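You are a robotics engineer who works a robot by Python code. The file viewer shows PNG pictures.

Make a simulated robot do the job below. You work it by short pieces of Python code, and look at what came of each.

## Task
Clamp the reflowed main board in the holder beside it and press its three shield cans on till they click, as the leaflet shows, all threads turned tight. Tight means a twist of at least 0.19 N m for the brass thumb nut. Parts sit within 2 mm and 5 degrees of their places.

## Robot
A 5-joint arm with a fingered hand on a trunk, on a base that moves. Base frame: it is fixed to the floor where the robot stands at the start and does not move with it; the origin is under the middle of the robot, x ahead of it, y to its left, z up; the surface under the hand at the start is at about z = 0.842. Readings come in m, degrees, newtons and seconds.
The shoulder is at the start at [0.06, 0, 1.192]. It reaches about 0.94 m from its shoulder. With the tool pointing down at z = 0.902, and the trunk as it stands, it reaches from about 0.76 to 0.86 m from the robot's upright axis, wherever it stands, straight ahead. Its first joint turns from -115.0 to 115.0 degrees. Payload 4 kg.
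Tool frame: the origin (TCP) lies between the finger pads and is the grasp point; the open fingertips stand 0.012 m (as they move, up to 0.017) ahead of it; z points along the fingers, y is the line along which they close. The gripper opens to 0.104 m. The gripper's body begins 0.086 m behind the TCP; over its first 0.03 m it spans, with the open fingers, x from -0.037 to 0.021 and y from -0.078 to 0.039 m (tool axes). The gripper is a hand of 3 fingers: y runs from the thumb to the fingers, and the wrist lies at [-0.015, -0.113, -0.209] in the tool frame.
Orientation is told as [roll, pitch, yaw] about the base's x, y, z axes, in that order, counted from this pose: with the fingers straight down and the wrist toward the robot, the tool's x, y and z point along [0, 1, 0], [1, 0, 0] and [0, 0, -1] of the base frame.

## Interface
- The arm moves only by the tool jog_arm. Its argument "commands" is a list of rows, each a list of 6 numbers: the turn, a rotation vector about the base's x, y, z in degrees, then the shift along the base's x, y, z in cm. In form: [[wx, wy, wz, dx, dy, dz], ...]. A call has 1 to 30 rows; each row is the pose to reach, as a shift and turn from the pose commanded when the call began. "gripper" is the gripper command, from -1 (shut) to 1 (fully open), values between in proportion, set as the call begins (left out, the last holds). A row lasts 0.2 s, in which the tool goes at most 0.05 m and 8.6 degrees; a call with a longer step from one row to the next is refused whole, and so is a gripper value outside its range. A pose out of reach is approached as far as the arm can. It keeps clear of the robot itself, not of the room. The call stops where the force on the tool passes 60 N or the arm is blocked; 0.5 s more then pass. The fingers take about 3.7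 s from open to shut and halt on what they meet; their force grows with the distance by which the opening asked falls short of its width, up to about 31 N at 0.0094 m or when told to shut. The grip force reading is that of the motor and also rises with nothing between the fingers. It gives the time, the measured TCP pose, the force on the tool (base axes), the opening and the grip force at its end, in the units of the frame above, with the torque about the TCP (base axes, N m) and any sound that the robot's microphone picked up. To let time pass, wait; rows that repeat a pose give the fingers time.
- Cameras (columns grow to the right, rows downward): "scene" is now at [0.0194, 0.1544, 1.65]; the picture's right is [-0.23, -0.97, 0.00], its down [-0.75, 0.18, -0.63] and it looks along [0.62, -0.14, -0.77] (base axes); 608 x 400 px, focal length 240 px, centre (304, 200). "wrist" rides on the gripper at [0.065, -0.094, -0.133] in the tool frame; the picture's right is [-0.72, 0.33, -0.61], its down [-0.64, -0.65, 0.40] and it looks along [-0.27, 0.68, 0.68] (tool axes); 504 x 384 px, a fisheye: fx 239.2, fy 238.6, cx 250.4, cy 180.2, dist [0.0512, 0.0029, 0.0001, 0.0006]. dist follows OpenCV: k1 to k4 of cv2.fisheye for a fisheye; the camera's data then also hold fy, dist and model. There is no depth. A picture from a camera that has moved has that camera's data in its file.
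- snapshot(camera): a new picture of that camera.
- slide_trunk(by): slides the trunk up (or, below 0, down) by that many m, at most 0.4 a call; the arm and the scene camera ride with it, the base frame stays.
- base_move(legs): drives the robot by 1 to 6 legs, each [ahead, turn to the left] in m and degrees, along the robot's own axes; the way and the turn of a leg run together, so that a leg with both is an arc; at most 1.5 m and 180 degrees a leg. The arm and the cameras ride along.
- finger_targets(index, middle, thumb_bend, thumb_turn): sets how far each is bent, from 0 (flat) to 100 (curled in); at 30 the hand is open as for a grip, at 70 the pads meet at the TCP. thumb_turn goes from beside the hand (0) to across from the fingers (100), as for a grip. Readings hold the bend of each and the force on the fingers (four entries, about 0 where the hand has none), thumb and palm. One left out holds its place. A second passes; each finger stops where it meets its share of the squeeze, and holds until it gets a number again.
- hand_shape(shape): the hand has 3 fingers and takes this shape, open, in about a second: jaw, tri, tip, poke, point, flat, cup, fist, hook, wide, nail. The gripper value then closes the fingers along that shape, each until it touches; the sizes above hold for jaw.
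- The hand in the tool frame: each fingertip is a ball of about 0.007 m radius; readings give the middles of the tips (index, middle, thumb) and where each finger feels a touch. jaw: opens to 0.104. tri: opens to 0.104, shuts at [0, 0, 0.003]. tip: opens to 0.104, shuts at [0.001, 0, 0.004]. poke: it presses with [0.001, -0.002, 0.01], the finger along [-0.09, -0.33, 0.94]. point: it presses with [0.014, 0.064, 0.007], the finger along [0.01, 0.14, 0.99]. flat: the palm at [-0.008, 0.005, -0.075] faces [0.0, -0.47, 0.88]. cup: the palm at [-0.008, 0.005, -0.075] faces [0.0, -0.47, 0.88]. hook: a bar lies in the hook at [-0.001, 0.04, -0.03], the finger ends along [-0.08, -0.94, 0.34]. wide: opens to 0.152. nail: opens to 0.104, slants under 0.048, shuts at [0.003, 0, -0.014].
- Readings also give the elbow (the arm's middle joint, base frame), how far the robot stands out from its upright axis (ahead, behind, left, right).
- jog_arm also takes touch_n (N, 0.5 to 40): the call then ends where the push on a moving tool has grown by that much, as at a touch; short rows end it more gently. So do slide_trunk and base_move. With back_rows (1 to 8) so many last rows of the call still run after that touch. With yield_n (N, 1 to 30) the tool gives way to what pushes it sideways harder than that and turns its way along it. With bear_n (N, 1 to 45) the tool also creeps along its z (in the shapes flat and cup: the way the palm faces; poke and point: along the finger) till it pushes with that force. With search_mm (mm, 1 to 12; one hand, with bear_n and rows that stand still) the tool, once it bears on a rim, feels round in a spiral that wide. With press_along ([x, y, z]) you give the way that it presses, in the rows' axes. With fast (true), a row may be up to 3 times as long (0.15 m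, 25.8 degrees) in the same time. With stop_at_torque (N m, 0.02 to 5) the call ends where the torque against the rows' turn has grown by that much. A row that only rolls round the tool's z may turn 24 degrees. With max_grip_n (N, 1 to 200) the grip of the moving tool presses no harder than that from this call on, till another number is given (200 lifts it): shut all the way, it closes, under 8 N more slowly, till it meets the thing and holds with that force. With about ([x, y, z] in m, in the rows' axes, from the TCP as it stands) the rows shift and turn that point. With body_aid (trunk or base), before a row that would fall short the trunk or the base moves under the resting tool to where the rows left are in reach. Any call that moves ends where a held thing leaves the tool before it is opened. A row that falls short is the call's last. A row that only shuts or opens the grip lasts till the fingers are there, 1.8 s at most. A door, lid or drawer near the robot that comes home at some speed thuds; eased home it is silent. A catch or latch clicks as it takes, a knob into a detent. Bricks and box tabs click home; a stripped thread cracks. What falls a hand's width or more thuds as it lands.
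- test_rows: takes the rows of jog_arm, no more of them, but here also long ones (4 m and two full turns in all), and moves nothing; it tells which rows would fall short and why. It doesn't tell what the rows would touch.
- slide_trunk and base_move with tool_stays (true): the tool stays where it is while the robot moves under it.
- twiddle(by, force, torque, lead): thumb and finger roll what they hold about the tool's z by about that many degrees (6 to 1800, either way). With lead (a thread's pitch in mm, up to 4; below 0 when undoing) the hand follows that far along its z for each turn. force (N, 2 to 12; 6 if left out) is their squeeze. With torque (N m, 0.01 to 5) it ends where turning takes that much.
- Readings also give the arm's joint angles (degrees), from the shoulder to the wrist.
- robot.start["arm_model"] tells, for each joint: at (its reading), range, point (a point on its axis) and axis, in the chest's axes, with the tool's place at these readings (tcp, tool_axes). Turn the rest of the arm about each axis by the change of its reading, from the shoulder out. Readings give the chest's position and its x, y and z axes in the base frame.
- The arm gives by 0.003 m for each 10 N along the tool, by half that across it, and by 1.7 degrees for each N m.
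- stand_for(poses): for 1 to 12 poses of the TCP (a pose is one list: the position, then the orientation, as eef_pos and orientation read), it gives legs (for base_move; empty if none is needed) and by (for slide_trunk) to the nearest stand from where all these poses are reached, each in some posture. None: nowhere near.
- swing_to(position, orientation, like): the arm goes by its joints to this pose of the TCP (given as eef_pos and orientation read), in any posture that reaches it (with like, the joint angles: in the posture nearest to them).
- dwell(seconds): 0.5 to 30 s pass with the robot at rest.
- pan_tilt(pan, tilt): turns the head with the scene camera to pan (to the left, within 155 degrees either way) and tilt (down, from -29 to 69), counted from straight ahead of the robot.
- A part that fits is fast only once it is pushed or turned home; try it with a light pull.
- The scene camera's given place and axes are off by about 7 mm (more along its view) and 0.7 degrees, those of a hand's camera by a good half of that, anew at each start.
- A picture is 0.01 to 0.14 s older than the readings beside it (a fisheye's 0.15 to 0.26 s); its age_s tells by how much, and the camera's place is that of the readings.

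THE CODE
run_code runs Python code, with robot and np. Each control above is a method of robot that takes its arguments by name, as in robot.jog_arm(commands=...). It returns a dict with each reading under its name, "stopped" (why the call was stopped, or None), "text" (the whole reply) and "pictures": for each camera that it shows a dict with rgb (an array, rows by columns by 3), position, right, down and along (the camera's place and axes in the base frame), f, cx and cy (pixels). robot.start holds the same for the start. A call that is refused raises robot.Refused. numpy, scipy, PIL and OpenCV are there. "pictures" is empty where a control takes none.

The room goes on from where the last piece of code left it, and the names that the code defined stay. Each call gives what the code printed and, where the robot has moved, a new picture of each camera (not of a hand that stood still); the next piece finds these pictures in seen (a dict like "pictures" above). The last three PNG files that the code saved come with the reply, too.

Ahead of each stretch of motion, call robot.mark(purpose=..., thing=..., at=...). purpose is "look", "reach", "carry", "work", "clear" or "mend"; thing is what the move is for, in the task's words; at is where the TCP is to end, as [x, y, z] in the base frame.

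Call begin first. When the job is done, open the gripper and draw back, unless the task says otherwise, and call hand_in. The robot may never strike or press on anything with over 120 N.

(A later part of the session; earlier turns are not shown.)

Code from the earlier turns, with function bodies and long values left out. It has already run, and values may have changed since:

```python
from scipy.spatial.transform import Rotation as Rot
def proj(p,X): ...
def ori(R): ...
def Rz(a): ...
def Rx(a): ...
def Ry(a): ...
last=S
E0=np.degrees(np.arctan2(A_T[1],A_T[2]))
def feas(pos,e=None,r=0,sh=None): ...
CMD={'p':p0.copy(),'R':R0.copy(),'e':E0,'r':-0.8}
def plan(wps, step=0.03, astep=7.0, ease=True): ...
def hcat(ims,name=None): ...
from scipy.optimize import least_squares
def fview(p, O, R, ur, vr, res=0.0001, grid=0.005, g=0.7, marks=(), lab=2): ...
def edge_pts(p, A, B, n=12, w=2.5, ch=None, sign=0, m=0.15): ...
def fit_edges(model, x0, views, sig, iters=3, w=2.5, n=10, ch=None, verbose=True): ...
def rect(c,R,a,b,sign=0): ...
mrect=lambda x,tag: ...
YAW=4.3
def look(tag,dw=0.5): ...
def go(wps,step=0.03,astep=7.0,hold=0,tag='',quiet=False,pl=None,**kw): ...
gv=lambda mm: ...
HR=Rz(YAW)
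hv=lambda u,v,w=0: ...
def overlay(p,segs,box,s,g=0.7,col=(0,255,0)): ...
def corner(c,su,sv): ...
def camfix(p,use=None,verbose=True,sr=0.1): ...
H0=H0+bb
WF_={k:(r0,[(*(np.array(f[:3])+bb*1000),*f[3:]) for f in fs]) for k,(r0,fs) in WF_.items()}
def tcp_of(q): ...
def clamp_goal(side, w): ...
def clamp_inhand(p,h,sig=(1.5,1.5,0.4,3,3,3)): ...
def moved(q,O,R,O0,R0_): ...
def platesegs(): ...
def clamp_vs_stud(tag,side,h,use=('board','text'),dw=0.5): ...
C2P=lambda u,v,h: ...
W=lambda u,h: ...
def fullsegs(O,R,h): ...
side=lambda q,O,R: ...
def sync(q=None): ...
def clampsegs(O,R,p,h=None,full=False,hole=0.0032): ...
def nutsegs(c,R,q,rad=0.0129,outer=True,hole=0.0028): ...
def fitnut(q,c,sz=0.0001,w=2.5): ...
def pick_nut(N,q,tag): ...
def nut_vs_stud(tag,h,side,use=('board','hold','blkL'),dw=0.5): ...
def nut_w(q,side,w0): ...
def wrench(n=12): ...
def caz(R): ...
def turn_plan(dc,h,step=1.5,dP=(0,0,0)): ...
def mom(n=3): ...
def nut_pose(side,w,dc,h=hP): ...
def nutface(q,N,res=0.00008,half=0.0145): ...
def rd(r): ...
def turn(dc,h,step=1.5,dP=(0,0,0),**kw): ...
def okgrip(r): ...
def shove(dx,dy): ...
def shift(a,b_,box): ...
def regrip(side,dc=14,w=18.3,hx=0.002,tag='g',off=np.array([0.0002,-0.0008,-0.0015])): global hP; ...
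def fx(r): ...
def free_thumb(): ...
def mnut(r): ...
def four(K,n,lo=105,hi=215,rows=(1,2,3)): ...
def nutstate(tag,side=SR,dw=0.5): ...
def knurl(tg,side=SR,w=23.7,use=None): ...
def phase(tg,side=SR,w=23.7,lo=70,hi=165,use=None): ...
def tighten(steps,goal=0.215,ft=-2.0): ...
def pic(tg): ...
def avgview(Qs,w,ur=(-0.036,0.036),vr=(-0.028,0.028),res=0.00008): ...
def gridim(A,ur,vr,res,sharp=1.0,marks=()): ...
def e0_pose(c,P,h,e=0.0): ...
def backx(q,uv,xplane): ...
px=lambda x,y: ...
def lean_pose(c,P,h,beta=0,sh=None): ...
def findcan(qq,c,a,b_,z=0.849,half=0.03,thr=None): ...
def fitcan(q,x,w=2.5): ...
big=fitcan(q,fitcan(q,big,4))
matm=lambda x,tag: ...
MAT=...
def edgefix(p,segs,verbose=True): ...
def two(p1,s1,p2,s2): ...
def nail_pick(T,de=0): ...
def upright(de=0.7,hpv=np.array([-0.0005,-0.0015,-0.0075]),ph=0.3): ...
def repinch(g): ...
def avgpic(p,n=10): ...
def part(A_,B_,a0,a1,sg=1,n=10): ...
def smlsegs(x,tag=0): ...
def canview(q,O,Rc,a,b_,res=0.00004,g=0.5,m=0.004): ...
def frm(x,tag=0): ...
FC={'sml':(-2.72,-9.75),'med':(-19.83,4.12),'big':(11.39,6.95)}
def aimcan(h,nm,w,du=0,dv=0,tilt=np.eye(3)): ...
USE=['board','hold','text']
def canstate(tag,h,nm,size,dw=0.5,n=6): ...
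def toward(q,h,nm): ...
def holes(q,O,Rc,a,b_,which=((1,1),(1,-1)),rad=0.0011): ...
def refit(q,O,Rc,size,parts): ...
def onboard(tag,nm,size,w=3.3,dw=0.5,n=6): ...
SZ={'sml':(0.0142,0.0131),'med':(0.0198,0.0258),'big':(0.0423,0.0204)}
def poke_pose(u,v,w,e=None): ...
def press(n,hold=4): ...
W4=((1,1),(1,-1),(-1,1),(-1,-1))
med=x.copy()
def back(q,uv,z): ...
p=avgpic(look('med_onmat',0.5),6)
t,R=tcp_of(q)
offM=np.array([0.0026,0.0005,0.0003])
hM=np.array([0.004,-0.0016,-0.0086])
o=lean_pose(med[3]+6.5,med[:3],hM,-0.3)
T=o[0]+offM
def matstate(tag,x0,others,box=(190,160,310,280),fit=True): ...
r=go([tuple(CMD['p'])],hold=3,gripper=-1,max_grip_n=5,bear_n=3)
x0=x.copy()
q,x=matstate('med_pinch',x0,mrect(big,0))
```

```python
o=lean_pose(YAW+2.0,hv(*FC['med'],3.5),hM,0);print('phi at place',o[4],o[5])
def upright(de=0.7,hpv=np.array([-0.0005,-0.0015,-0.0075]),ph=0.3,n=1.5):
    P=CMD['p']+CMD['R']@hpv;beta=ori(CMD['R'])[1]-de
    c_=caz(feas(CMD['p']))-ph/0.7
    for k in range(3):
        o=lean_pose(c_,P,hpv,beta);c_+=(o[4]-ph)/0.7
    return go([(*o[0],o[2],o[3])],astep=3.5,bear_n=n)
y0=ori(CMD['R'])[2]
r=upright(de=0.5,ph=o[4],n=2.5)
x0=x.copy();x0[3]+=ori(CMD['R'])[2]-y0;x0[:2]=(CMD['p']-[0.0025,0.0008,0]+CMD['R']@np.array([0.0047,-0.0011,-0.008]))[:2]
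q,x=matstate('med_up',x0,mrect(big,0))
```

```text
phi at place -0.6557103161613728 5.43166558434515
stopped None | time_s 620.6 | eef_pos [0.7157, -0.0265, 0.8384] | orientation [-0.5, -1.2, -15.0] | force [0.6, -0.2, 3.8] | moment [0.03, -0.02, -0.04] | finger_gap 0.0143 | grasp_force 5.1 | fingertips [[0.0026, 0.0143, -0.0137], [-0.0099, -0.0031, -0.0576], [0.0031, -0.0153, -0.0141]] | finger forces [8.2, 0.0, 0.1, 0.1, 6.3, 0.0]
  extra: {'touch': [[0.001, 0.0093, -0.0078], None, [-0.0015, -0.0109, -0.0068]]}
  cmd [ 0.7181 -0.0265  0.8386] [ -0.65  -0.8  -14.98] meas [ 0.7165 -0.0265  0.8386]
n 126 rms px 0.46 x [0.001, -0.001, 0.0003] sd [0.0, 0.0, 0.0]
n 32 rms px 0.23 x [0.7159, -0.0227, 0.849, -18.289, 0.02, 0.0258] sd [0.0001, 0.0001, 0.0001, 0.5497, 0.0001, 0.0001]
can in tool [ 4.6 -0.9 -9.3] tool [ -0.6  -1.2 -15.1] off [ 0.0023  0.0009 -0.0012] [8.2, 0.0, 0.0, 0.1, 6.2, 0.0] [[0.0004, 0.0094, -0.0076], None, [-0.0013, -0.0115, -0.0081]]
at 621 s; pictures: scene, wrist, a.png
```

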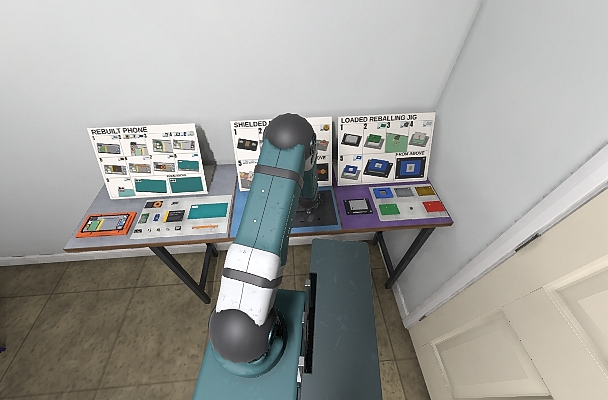

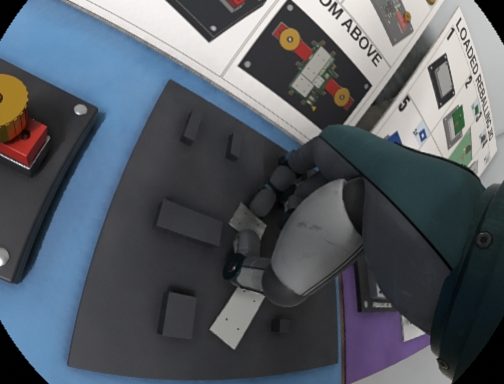

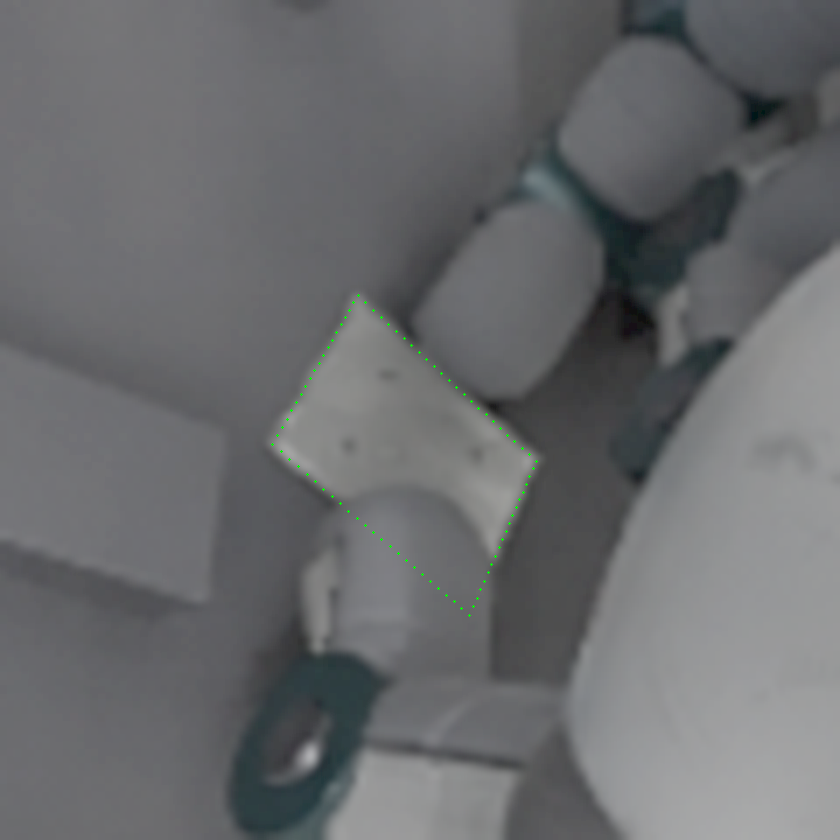

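```python
t,R=tcp_of(q);hMed=(R.T@(x[:3]-t),R.T@Rz(x[3]));SZ['med']=np.array([0.0199,0.0257]) if not isinstance(SZ['med'],tuple) else (0.0199,0.0257)
tt,e_,r_=aimcan(hMed,'med',10.5)
offP=np.array([0.0024,0.0009,0.0010]);T=tt+offP
robot.mark(purpose='carry',thing='medium shield can',at=[float(v) for v in T-[0,0,0.007]])
P=CMD['p'].copy()
pl=plan([(P[0],P[1],P[2]+0.008),(P[0],P[1],P[2]+0.018),(P[0]-0.004,P[1]+0.012,0.875),(0.70,0.03,0.895),(0.675,0.12,0.897,e_,r_),(T[0]+0.002,T[1]-0.008,0.892),(T[0],T[1],0.880),(T[0],T[1],T[2]+0.005),tuple(T)],step=0.025)
r=go(None,pl=pl)
q,O,Rc=canstate('med_hov',hMed,'med',SZ['med'])
```

```text
aim [0.6616 0.1687 0.865 ] 38.16 -2.0 err [-0.67 -0.06 -0.48]
stopped None | time_s 624.5 | eef_pos [0.6617, 0.1702, 0.8656] | orientation [-1.2, -1.4, 6.9] | force [0.3, 0.0, -0.1] | moment [0.0, 0.03, -0.02] | finger_gap 0.0142 | grasp_force 4.8 | fingertips [[0.0032, 0.0142, -0.0126], [-0.0099, -0.0031, -0.0576], [0.0031, -0.0153, -0.0141]] | finger forces [4.7, 0.0, 0.0, 0.0, 4.7, 0.0]
  extra: {'touch': [[-0.0006, 0.0091, -0.0076], None, [-0.0013, -0.0099, -0.0075]]}
  cmd [0.664  0.1696 0.866 ] [-1.24 -1.15  7.11] meas [0.6623 0.1699 0.8659]
med_hov n 5 rms 0.22 [-0.   -0.02  0.04  0.04 -0.78 -0.25]
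can in holder [-19.35   3.7   11.77] frame (-19.83, 4.12) rot [-0.5 -0.2 -0.5] F [-0.01, 0.22, -0.08] [4.7, 0.0, 0.1, 0.0, 4.8, 0.0] [[-0.0014, 0.0088, -0.0087], None, [-0.0007, -0.01, -0.0067]]
at 625 s; pictures: scene, wrist, a.png
```

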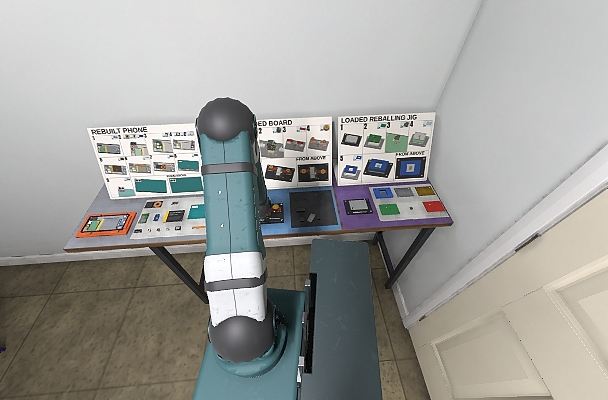

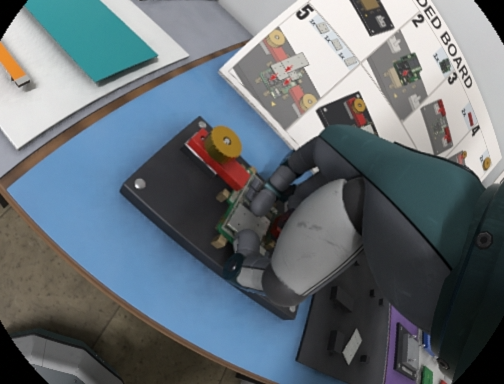

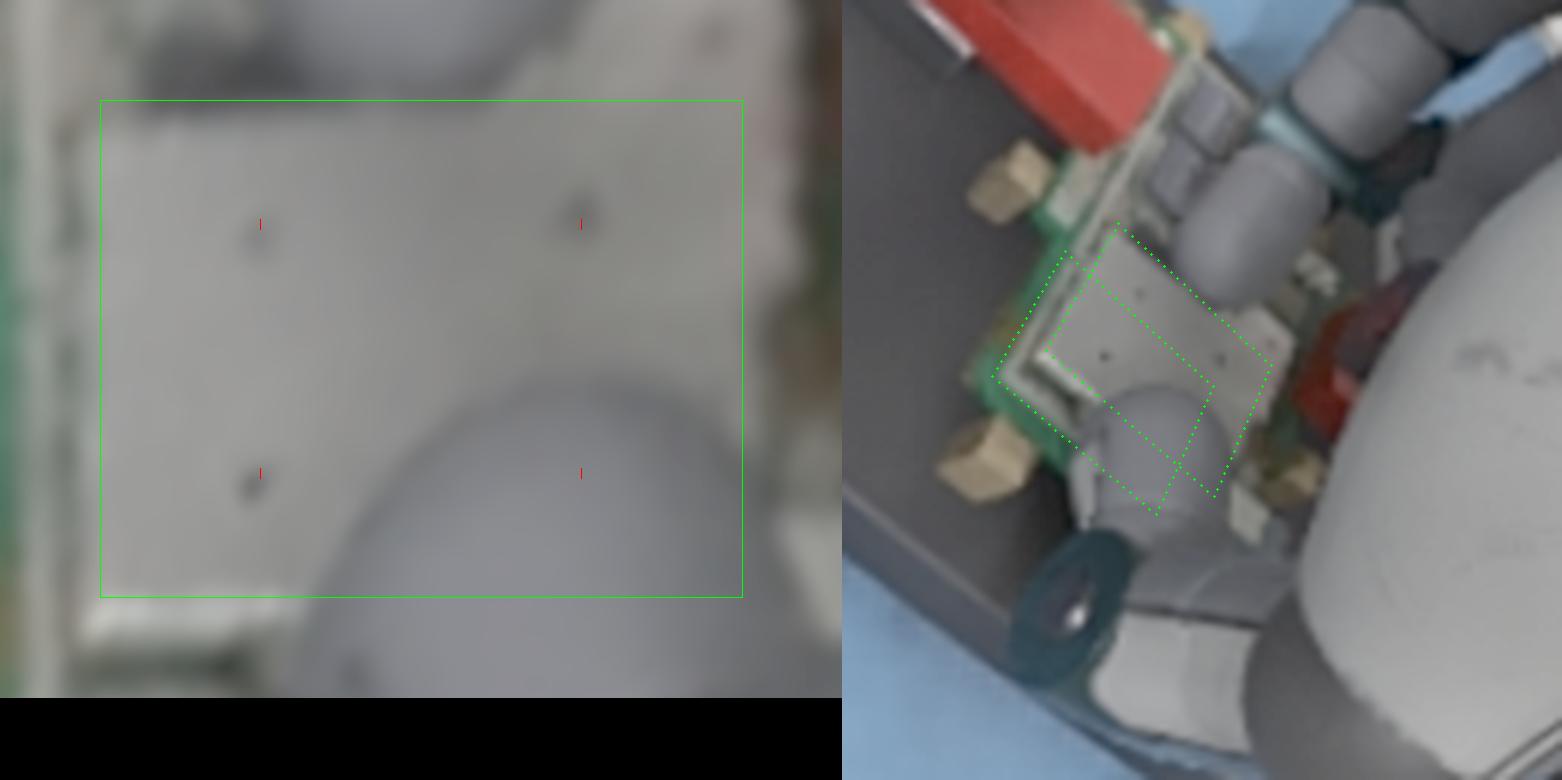

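```python
for k,v in WF_.items(): print(k,v[0],len(v[1]),[ (np.round(HR.T@(np.array(a[:3])-H0)*1000,1).tolist(),a[3:]) for a in v[1]][:14])
qref=camfix(avgpic(pic('sml_done'),0) if False else pic('sml_done'),USE)
ims=[fview(qq,hv(0,0,2.25),Rz(YAW),(-0.045,0.04),(-0.03,0.04),0.00011,0,0.6,[]) for qq in (qref,q)]
hcat(ims,'a.png')
```

```text
hold C2 9 [([737627.3, 199925.5, 855432.9], (4, 4)), ([643395.1, 200002.9, 855232.9], (4, 4)), ([643395.1, 37662.9, 855232.9], (4, 4)), ([730460.2, 192870.5, 856032.9], (6, 6)), ([650477.4, 192870.5, 856032.9], (6, 6)), ([650162.5, 44660.8, 856032.9], (6, 6)), ([658123.7, 92306.0, 855432.9], (5, 5)), ([658123.7, 78616.7, 855432.9], (4, 7)), ([658123.7, 60715.2, 855432.9], (4, 8))]
blkL C2 4 [([711230.8, 158585.4, 863532.9], (4, 4)), ([711230.8, 190885.4, 863532.9], (4, 4)), ([693230.8, 158585.4, 863532.9], (4, 4)), ([693230.8, 190885.4, 863532.9], (4, 4))]
mat B 1 [([805856.5, 8942.2, 843915.7], (6, 6))]
matN A 1 [([615234.8, 8759.4, 843752.7], (6, 6))]
big B 3 [([706628.2, -12861.2, 854264.5], (4, 4)), ([706602.3, -55113.7, 854264.5], (4, 4)), ([686124.3, -55101.1, 854264.5], (4, 4))]
med A 4 [([661201.9, -26112.0, 854618.1], (4, 4)), ([661176.9, -45964.1, 854618.1], (4, 4)), ([635142.3, -26079.1, 854618.1], (4, 4)), ([635117.3, -45931.2, 854618.1], (4, 4))]
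sml B 1 [([647300.0, -121112.6, 847506.9], (9, 9))]
board Bb 13 [([720392.9, 140001.5, 863732.9], (3.5, 3)), ([703893.8, 138987.1, 863932.9], (3, 3)), ([682392.5, 140468.4, 863732.9], (3, 3)), ([720916.9, 112502.0, 863732.9], (3.5, 4)), ([703915.6, 113987.1, 863932.9], (3, 3)), ([700423.4, 104984.1, 864032.9], (4, 4)), ([688404.2, 126973.6, 863932.9], (5.5, 5.5)), ([668901.8, 129756.6, 864032.9], (5.5, 5)), ([676411.4, 118763.1, 864032.9], (3, 3)), ([667911.7, 118455.7, 864032.9], (4.5, 4.5)), ([685919.5, 109471.4, 864032.9], (4.5, 4.5)), ([697930.0, 97481.9, 863832.9], (6, 2.5)), ([659424.8, 103448.3, 863732.9], (2.5, 5))]
text C2 3 [([658123.7, 92306.0, 855432.9], (5, 5)), ([658123.7, 78616.7, 855432.9], (4, 7)), ([658123.7, 60715.2, 855432.9], (4, 8))]
sml_done n 19 rms 0.18 [-0.05  0.01 -0.04  0.32  0.78 -0.49]
at 625 s; pictures: a.png
```

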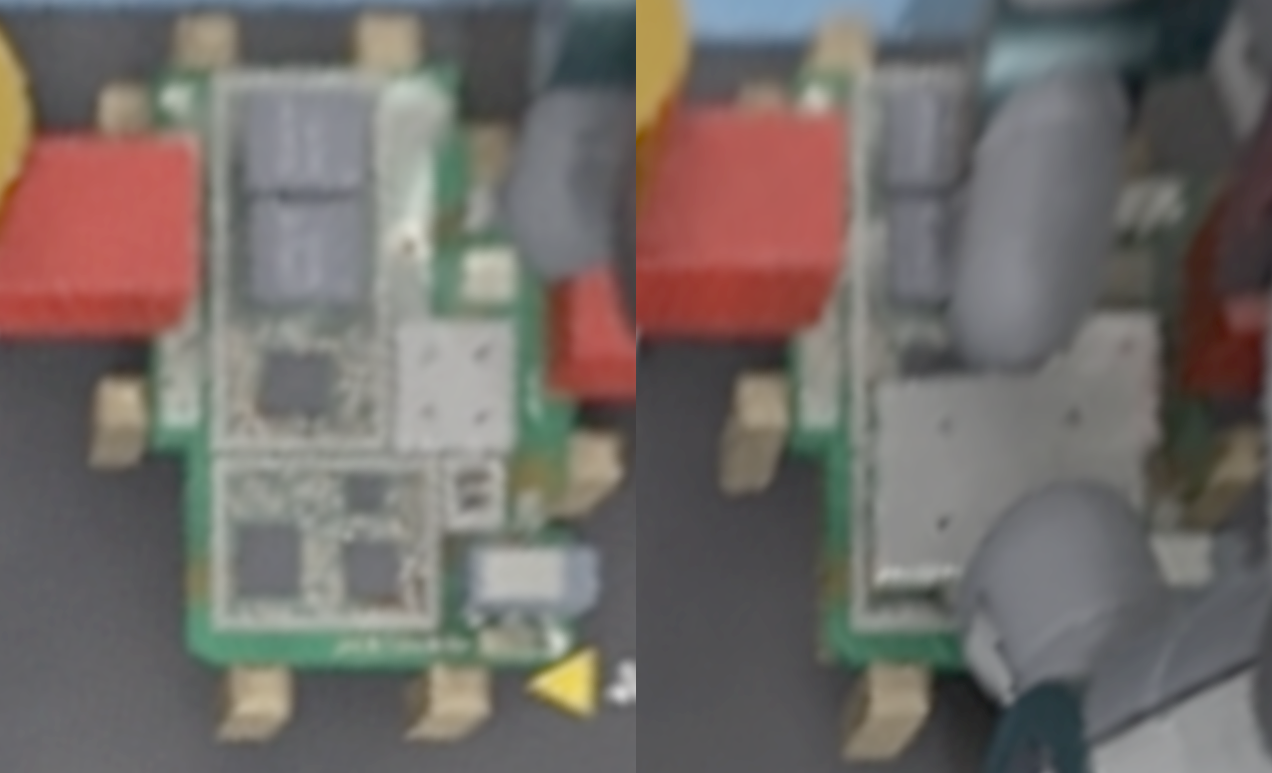

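```python
def holepx(q,P,rad=2):
    g=(q['f32'] if 'f32' in q else q['rgb'].astype(float)).mean(2);uv=proj(q,P)
    for it in range(2):
        i0,j0=int(uv[1]),int(uv[0]);I,J=np.mgrid[i0-rad:i0+rad+1,j0-rad:j0+rad+1];z=g[I,J].ravel();X=J.ravel()+.5;Y=I.ravel()+.5
        f=lambda x:np.r_[x[2]+x[3]*(X-uv[0])+x[4]*(Y-uv[1])-x[5]*np.exp(-((X-x[0])**2+(Y-x[1])**2)/(2*0.75**2))-z,(x[:2]-uv)*0.5]
        s=least_squares(f,[*uv,z.mean(),0,0,15]);uv=s.x[:2]
    return uv
W3=((1,1),(1,-1),(-1,1))
for tg,xx in (('med_hover',med),('med_onmat',med),('med_onmat2',med),('med_pinch',np.array([0.7164,-0.0234,0.849,-30.99,.02,.0257])),('med_up',np.array([0.7159,-0.0227,0.849,-18.29,.02,.0258]))):
    qq=edgefix(pic(tg),matm(MAT,0)+mrect(big,0),False);xx=fit_edges(mrect,xx,[qq],[.002,.002,.00005,4,.0001,.0001],verbose=False)
    print(tg,holes(qq,xx[:3],Rz(xx[3]),0.0199,0.0257,which=W3))
print('now',holes(q,O,Rc,0.0199,0.0257,which=W3))
def edgeoff(q,O,Rc,size,k,a0,a1,sg=1,n=5,w=2.5):
    s_=rect(O,Rc,*size)[k];A_,B_=part(*s_[:2],a0,a1)[:2];out=[]
    for t_,uv,nn,g_ in edge_pts(q,A_,B_,n,w,None,sg,0):
        s2=least_squares(lambda d:proj(q,O+Rc@np.r_[d,0])-uv,[0,0],x_scale=0.001);out.append((s2.x*1000).round(2).tolist())
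    return out
for nm,qq_,O_,R_ in (('up',qq,xx[:3],Rz(xx[3])),('now',q,O,Rc)):
    print(nm,'far',edgeoff(qq_,O_,R_,SZ['med'],0,0.1,0.4));print(' near',edgeoff(qq_,O_,R_,SZ['med'],2,0.8,0.95,n=3));print(' left',edgeoff(qq_,O_,R_,SZ['med'],3,0.1,0.9))
```

```text
med_hover [([0.06, -0.25], 31), ([-0.14, 0.25], 30), ([0.44, -0.31], 33)]
med_onmat [([-0.01, -0.25], 34), ([-0.26, 0.22], 24), ([0.55, -0.23], 28)]
med_onmat2 [([0.23, -0.15], 25), ([-0.15, 0.23], 14), ([0.63, -0.19], 24)]
med_pinch [([0.14, -0.12], 22), ([0.08, 0.11], 25), ([0.64, -0.08], 26)]
med_up [([0.06, -0.23], 20), ([0.31, 0.07], 22), ([0.58, -0.15], 23)]
now [([-0.54, 0.05], 20), ([0.32, 0.06], 23), ([-0.45, 0.26], 36)]
up far [[9.95, 10.28], [10.18, 8.31], [10.11, 6.39], [9.8, 4.53], [9.92, 2.58]]
 near [[-10.05, 7.73], [-10.22, 9.69], [-10.28, 11.63]]
 left [[-8.04, 13.18], [-4.0, 12.91], [-0.05, 13.03], [3.99, 12.81], [7.91, 13.02]]
now far [[9.06, 10.45], [9.13, 8.52], [9.39, 6.54], [9.35, 4.63], [9.39, 2.7]]
 near [[-11.5, 8.01], [-11.59, 9.94], [-11.44, 11.83]]
 left [[-8.1, 13.42], [-4.17, 13.62], [-0.15, 13.43], [3.88, 13.21], [7.77, 13.53]]
at 625 s; pictures: none, as the robot has not moved
```

```python
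hMed2=(hMed[0]+hMed[1]@np.array([-0.0001,0,-0.0006]),hMed[1]@Rot.from_rotvec(np.radians([-4.0,-2.4,0.2])).as_matrix())
t,R=tcp_of(q);offP=CMD['p']-t;print(offP)
tt,e_,r_=aimcan(hMed2,'med',4.9,0.1,0.0,Rx(-4.0)@Ry(0.5)@Rz(0.2))
T=tt+offP
r=go(None,pl=two((*(T+[0,0,0.002]),e_,r_),0.002,T,0.0005),touch_n=2)
q,O,Rc=canstate('med_low',hMed2,'med',SZ['med']);print(holes(q,O,Rc,0.0199,0.0257,which=W3))
def flat2(q,name='b.png',ur=(-0.04,0.0),vr=(-0.015,0.03),res=0.00007):
    mk=[]
    for nm in FC:
        a,b_=SZ[nm];c=np.array(FC[nm])/1000;mk.append(([(c[0]+su*a/2,c[1]+sv*b_/2) for su,sv in((1,1),(1,-1),(-1,-1),(-1,1),(1,1))],(0,255,0)))
    hcat([fview(qq,hv(0,0,2.25),Rz(YAW),ur,vr,res,0,0.6,mk) for qq in (qref,q)],name)
flat2(q)
```

```text
[ 0.00186331  0.00126244 -0.00026586]
aim [0.6614 0.1687 0.86  ] 35.26 -1.89 err [-0.68 -0.06 -0.44]
stopped None | time_s 626.6 | eef_pos [0.6611, 0.1687, 0.8606] | orientation [-0.9, 1.6, 6.8] | force [-0.6, -0.1, 0.7] | moment [0.02, -0.03, -0.01] | finger_gap 0.0142 | grasp_force 5.6 | fingertips [[0.0025, 0.014, -0.0141], [-0.0099, -0.0031, -0.0576], [0.0031, -0.0153, -0.0141]] | finger forces [5.3, 0.1, 0.1, 0.0, 5.3, 0.1]
  extra: {'touch': [[-0.0016, 0.0094, -0.0083], None, [-0.0015, -0.0104, -0.0074]]}
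  cmd [0.6632 0.1699 0.8597] [-1.09  1.75  7.05] meas [0.6622 0.1694 0.8602]
med_low n 6 rms 0.31 [ 0.06 -0.03 -0.01  0.75  0.81 -0.58]
can in holder [-19.49   3.79   4.62] frame (-19.83, 4.12) rot [-4.5  0.4 -0.4] F [0.11, 0.28, 1.46] [5.6, 0.0, 0.1, 0.1, 5.2, 0.1] [[-0.0012, 0.0088, -0.008], None, [-0.0006, -0.0096, -0.007]]
[([0.47, -0.3], 29), ([0.39, 0.06], 24), ([0.87, -0.38], 27)]
at 627 s; pictures: scene, wrist, a.png, b.png
```

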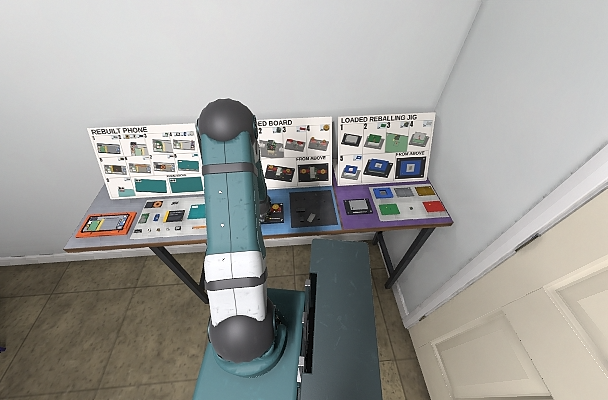

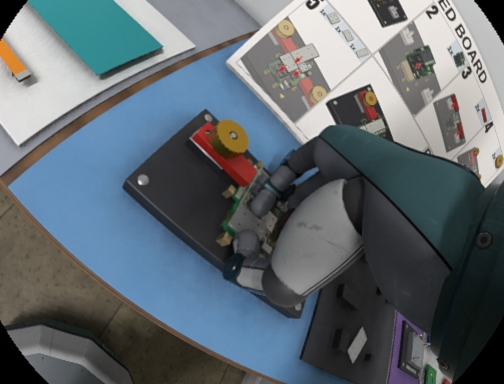

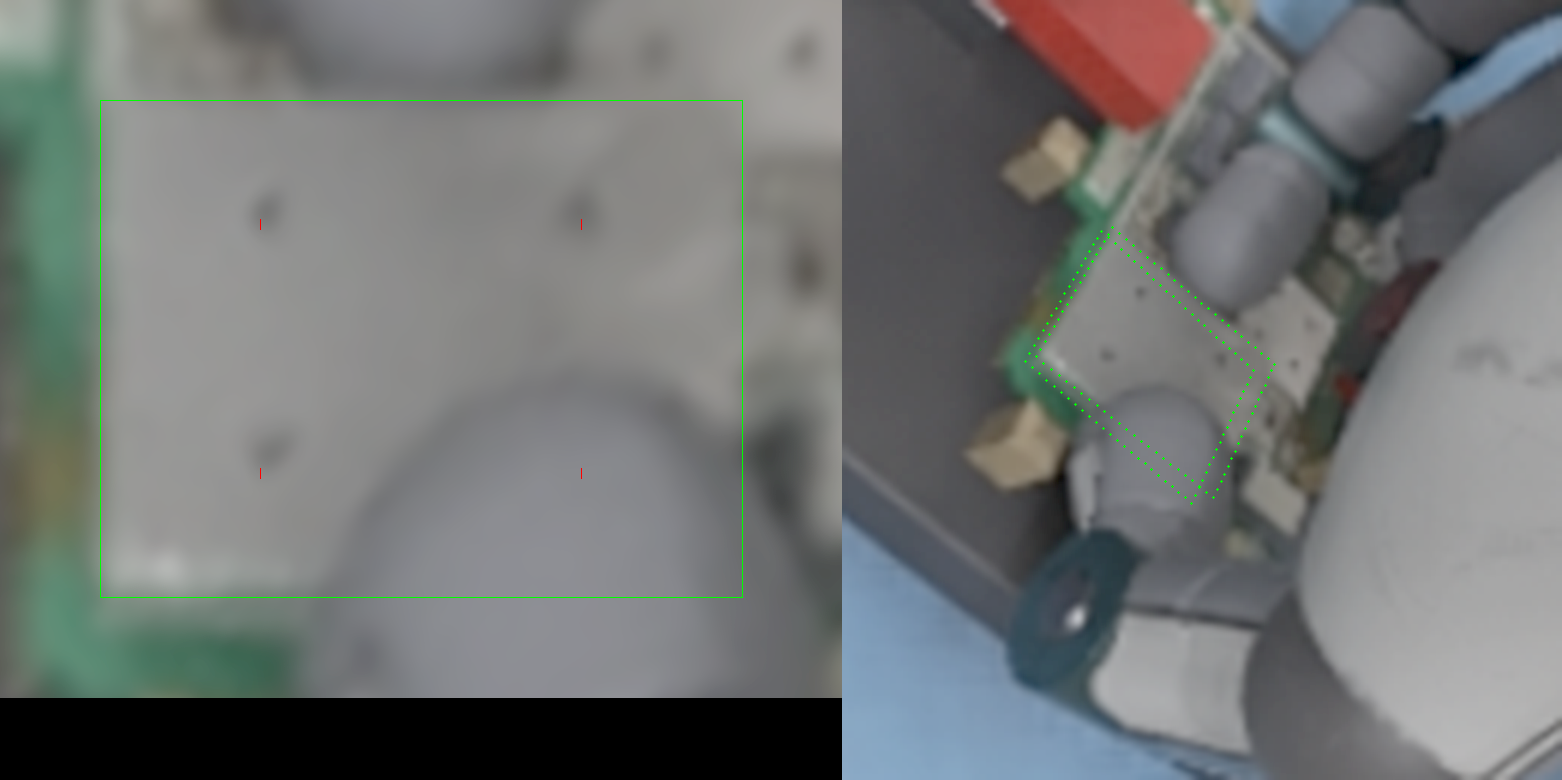

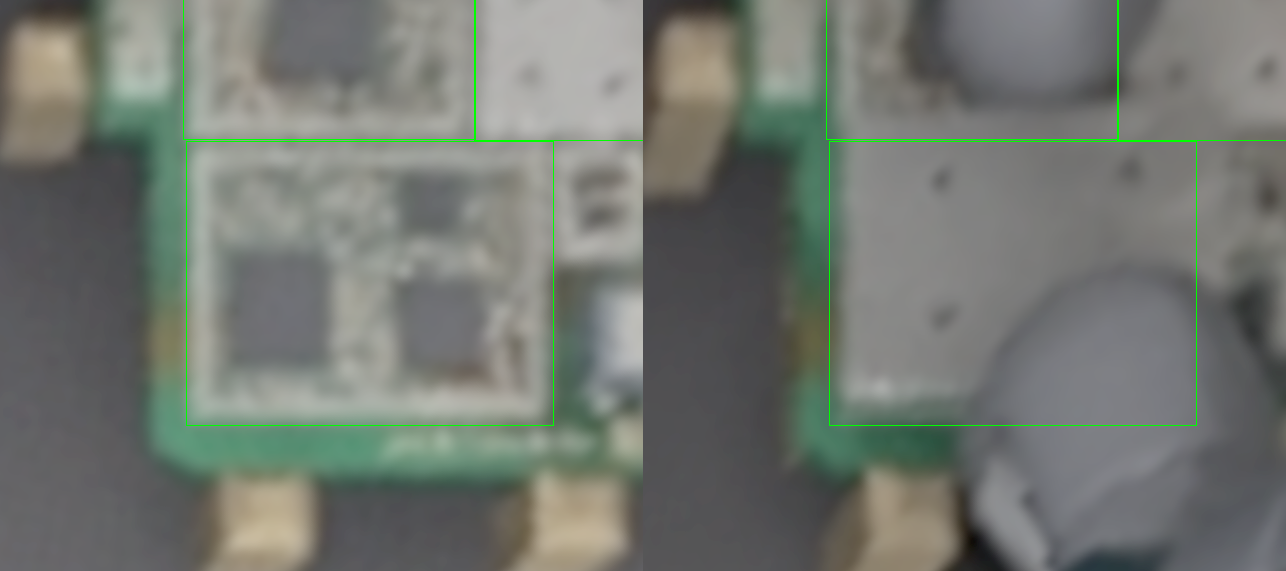

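```python
d=HR@np.array([-0.0005,0.0002,0]);P=CMD['p']+d
r=go([tuple(P),tuple(P-[0,0,0.0009])],step=0.00045)
q,O,Rc=canstate('med_low2',hMed2,'med',SZ['med']);print(holes(q,O,Rc,0.0199,0.0257,which=W3));flat2(q)
```

```text
stopped None | time_s 628.0 | eef_pos [0.6607, 0.1688, 0.8603] | orientation [-0.8, 1.6, 6.8] | force [-0.2, -1.2, 3.0] | moment [0.0, -0.05, 0.0] | finger_gap 0.0143 | grasp_force 5.0 | fingertips [[0.0025, 0.014, -0.0141], [-0.0099, -0.0031, -0.0576], [0.0031, -0.0153, -0.0141]] | finger forces [8.5, 0.0, 0.0, 0.1, 5.7, 0.0]
  extra: {'touch': [[0.0012, 0.011, -0.0086], None, [-0.0005, -0.0107, -0.0068]]}
  cmd [0.6627 0.1701 0.8588] [-1.09  1.75  7.09] meas [0.6614 0.1694 0.8595]
med_low2 n 6 rms 0.33 [ 0.12 -0.03 -0.07  0.56 -0.54 -1.4 ]
can in holder [-19.87   3.89   4.42] frame (-19.83, 4.12) rot [-4.4  0.4 -0.4] F [-0.17, -0.39, 3.02] [10.1, 0.0, 0.0, 0.0, 7.0, 0.0] [[0.0019, 0.0108, -0.0067], None, [0.0001, -0.0101, -0.0073]]
[([0.46, -0.32], 29), ([0.07, -0.16], 15), ([0.67, -0.5], 23)]
at 629 s; pictures: scene, wrist, a.png, b.png
```

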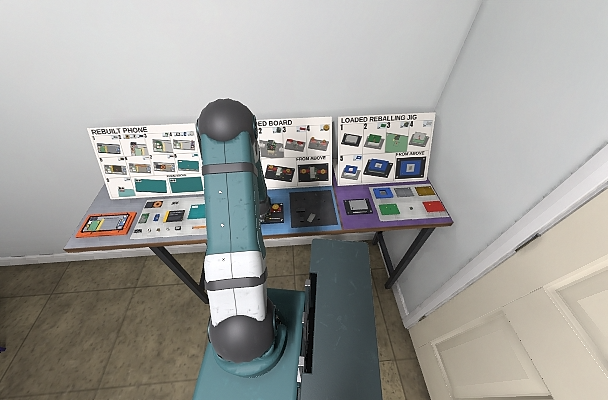

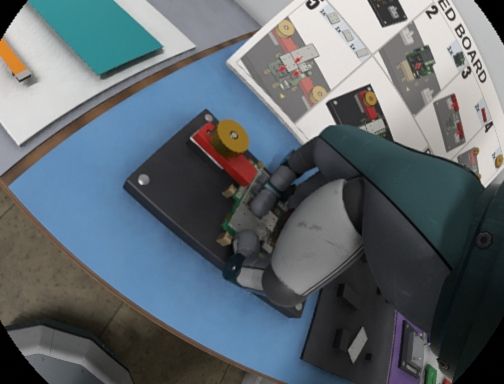

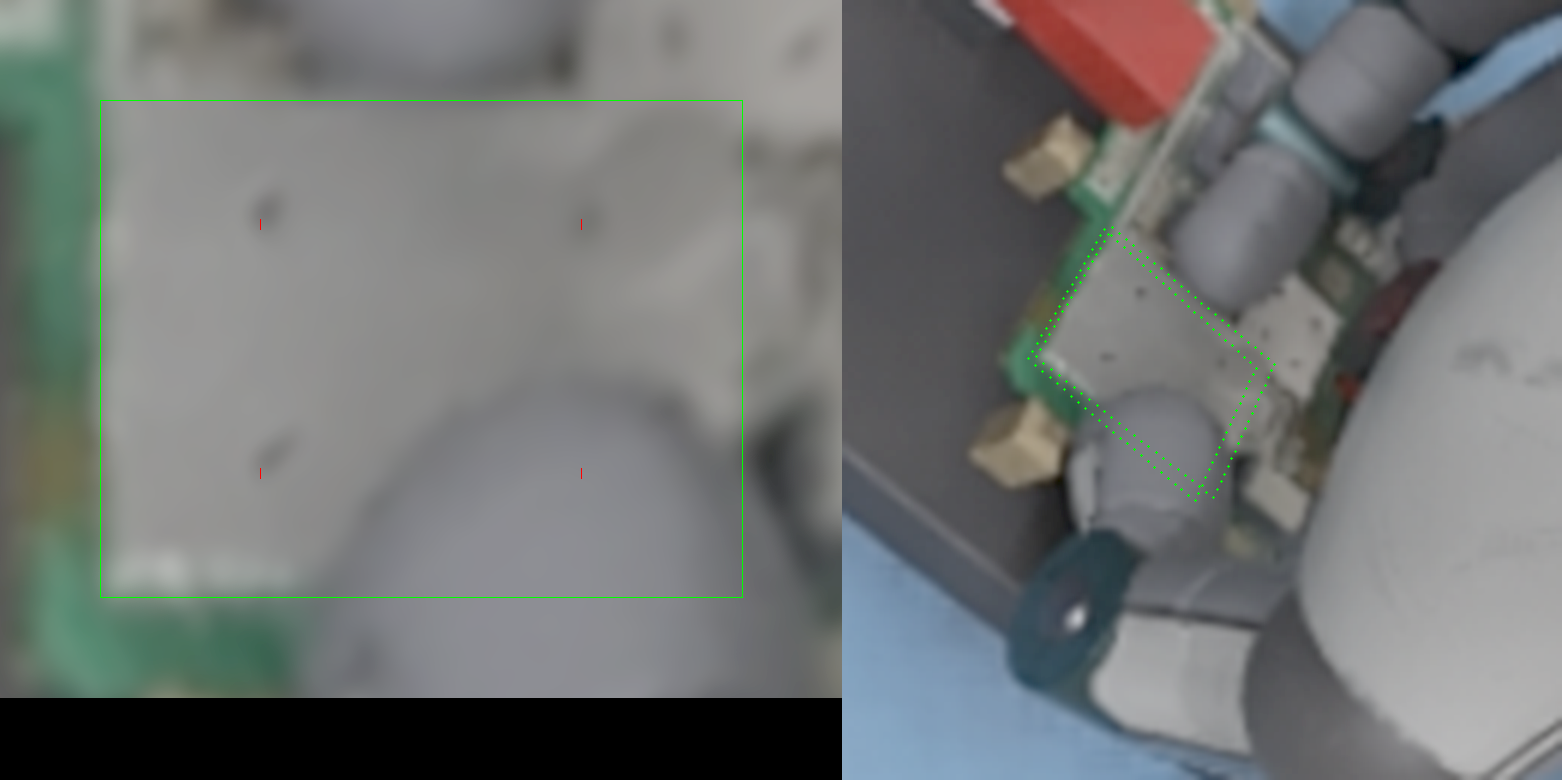

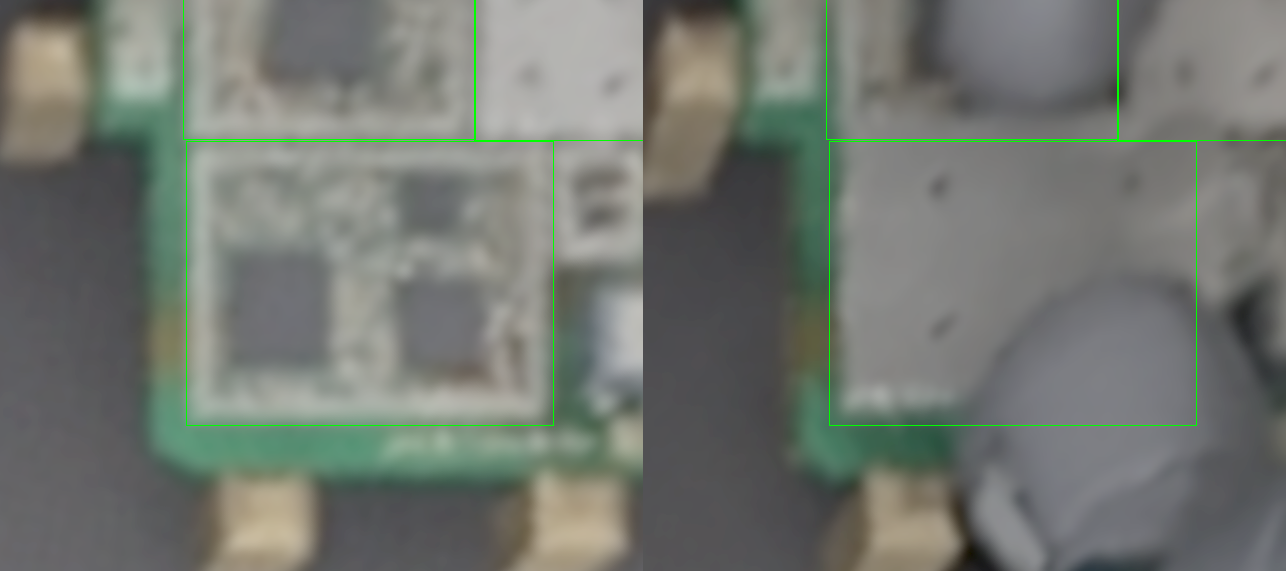

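```python
P0=CMD['p']+[0,0,0.0008]
robot.mark(purpose='clear',thing='medium shield can',at=[float(P0[0]),float(P0[1]),0.905])
r=go([tuple(P0)],hold=2,gripper=gv(19.8))
if r['stopped']: CMD['p']=P0.copy()
q,O,Rc=onboard('med_rel','med',SZ['med'],w=3.5);print(holes(q,O,Rc,0.0199,0.0257,which=W3),last['finger forces'],last.get('touch'),last['finger_gap']);flat2(q)
```

```text
stopped None | time_s 629.7 | eef_pos [0.6604, 0.1695, 0.8606] | orientation [-0.9, 1.6, 6.9] | force [-0.2, 0.0, 0.8] | moment [-0.01, -0.02, 0.0] | finger_gap 0.0193 | grasp_force 0.0 | fingertips [[0.0029, 0.0165, -0.0144], [-0.0099, -0.0031, -0.0576], [0.0035, -0.0172, -0.0154]] | finger forces [0.1, 0.0, 0.1, 0.0, 0.0, 0.0]
  extra: {'mean force': [0.46, -0.51, 0.37]}
  cmd [0.6627 0.1701 0.8596] [-1.09  1.75  7.07] meas [0.6608 0.1697 0.8597]
med_rel n 6 rms 0.32 [ 0.12 -0.04 -0.05  0.27 -0.25 -1.13]
[([0.48, -0.65], 21), ([0.48, -1.04], 20), ([1.03, -1.03], 21)] [0.0, 0.0, 0.0, 0.0, 0.0, 0.0] None 0.0193
at 630 s; pictures: scene, wrist, a.png, b.png
```

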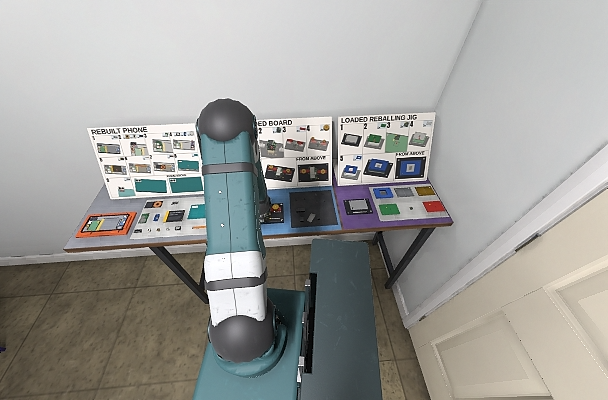

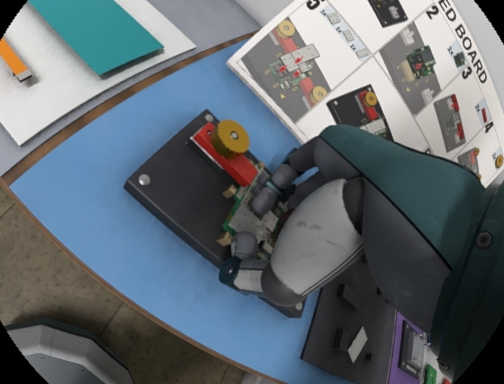

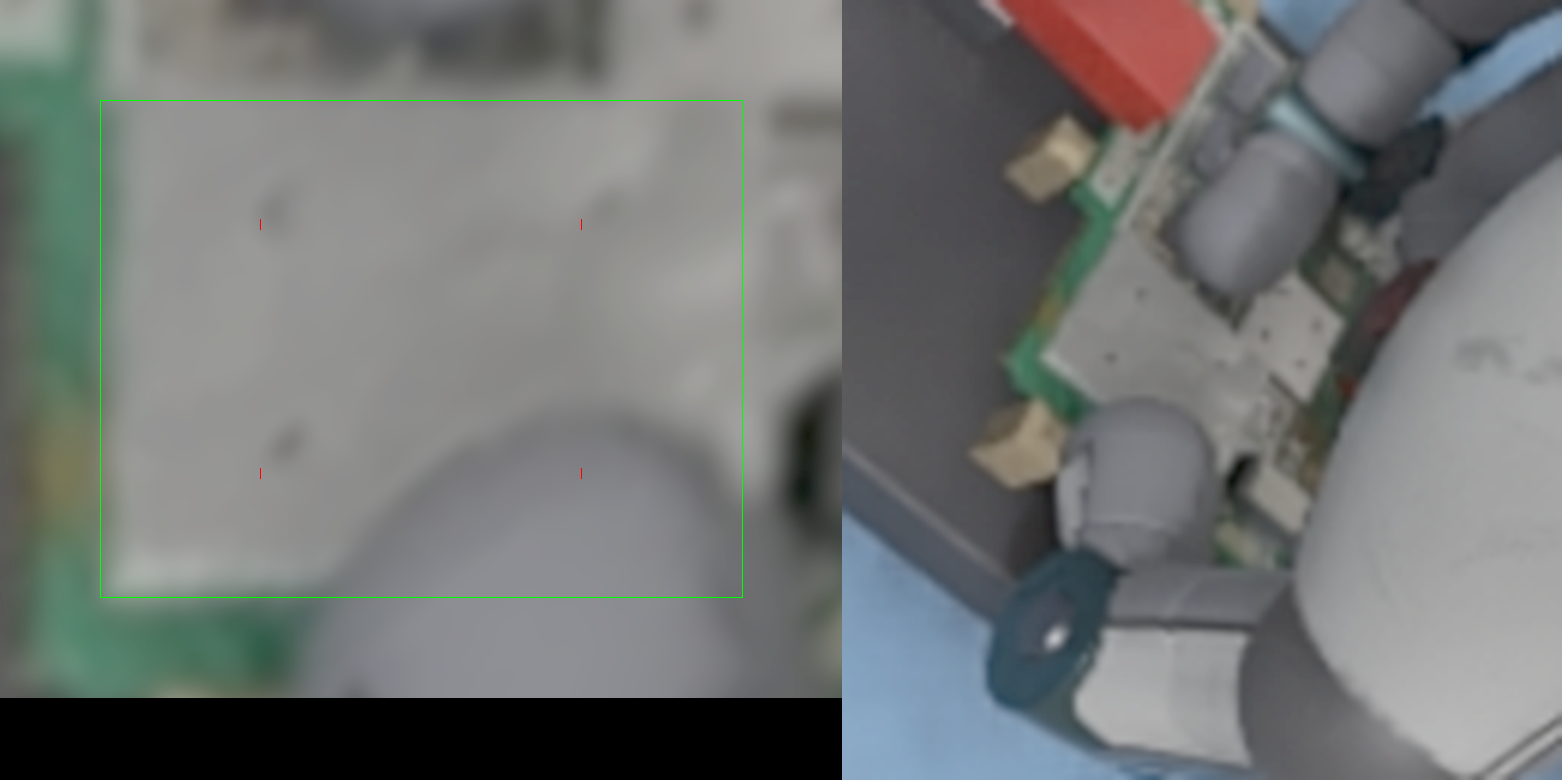

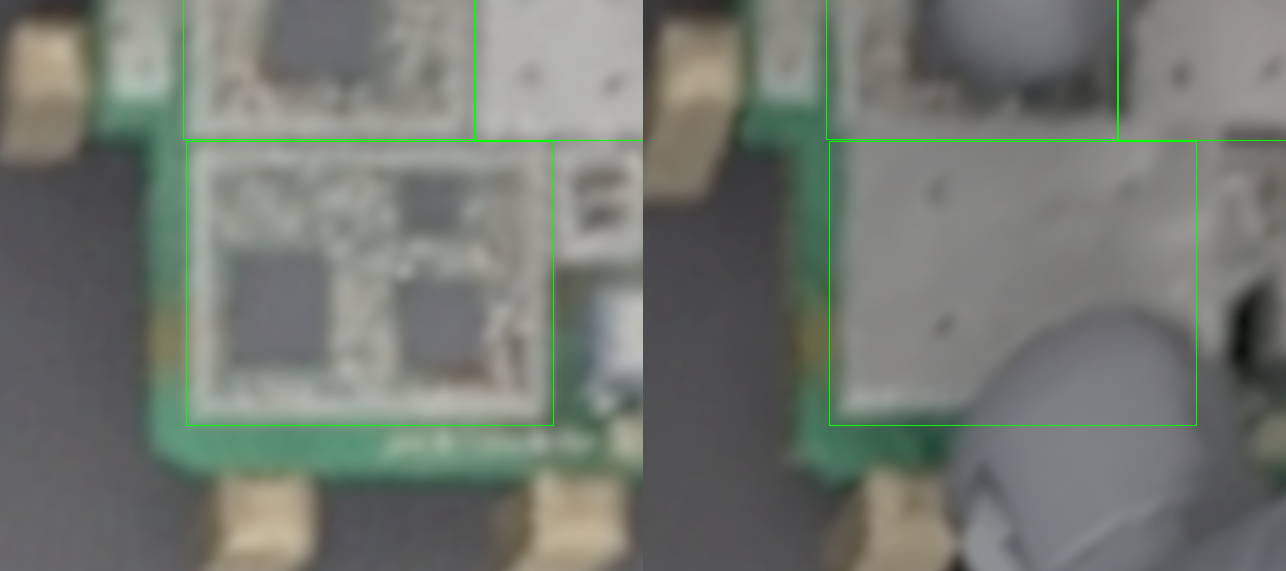

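```python
hK=np.array([0.0045,0.0036,0.0113]);offK=np.array([0.0025,0.0006,0.0002])
T=poke_pose(FC['med'][0]+0.3,FC['med'][1]-0.1,3.5)+offK;P=CMD['p'].copy()
r=go(None,pl=two(P+[0,0,0.005],0.0025,(T[0],T[1],0.900,E0,0),0.015))
q,O,Rc=onboard('med_on','med',SZ['med'],w=3.5);print(holes(q,O,Rc,0.0199,0.0257,which=W4));flat2(q);print(CMD['p']-tcp_of(q)[0])
```

```text
stopped None | time_s 631.6 | eef_pos [0.6575, 0.1682, 0.9011] | orientation [-0.1, -0.2, 5.3] | force [0.2, -0.1, 0.1] | moment [-0.05, -0.01, 0.01] | finger_gap 0.0206 | grasp_force 0.0 | fingertips [[0.0033, 0.0181, -0.0137], [-0.0088, -0.0025, -0.0482], [0.0035, -0.0172, -0.0154]] | finger forces [0.0, 0.0, 0.1, 0.0, 0.0, 0.1]
  cmd [0.6596 0.169  0.9   ] [0.   0.   5.33] meas [0.658  0.1686 0.9009]
med_on n 7 rms 0.23 [ 0.05 -0.01 -0.1   0.92  0.46 -0.66]
[([0.54, -1.01], 41), ([0.08, -0.61], 25), ([0.81, -0.5], 36), ([1.06, -0.3], 35)]
[ 0.00213257  0.00119297 -0.00035472]
at 632 s; pictures: scene, wrist, a.png, b.png
```

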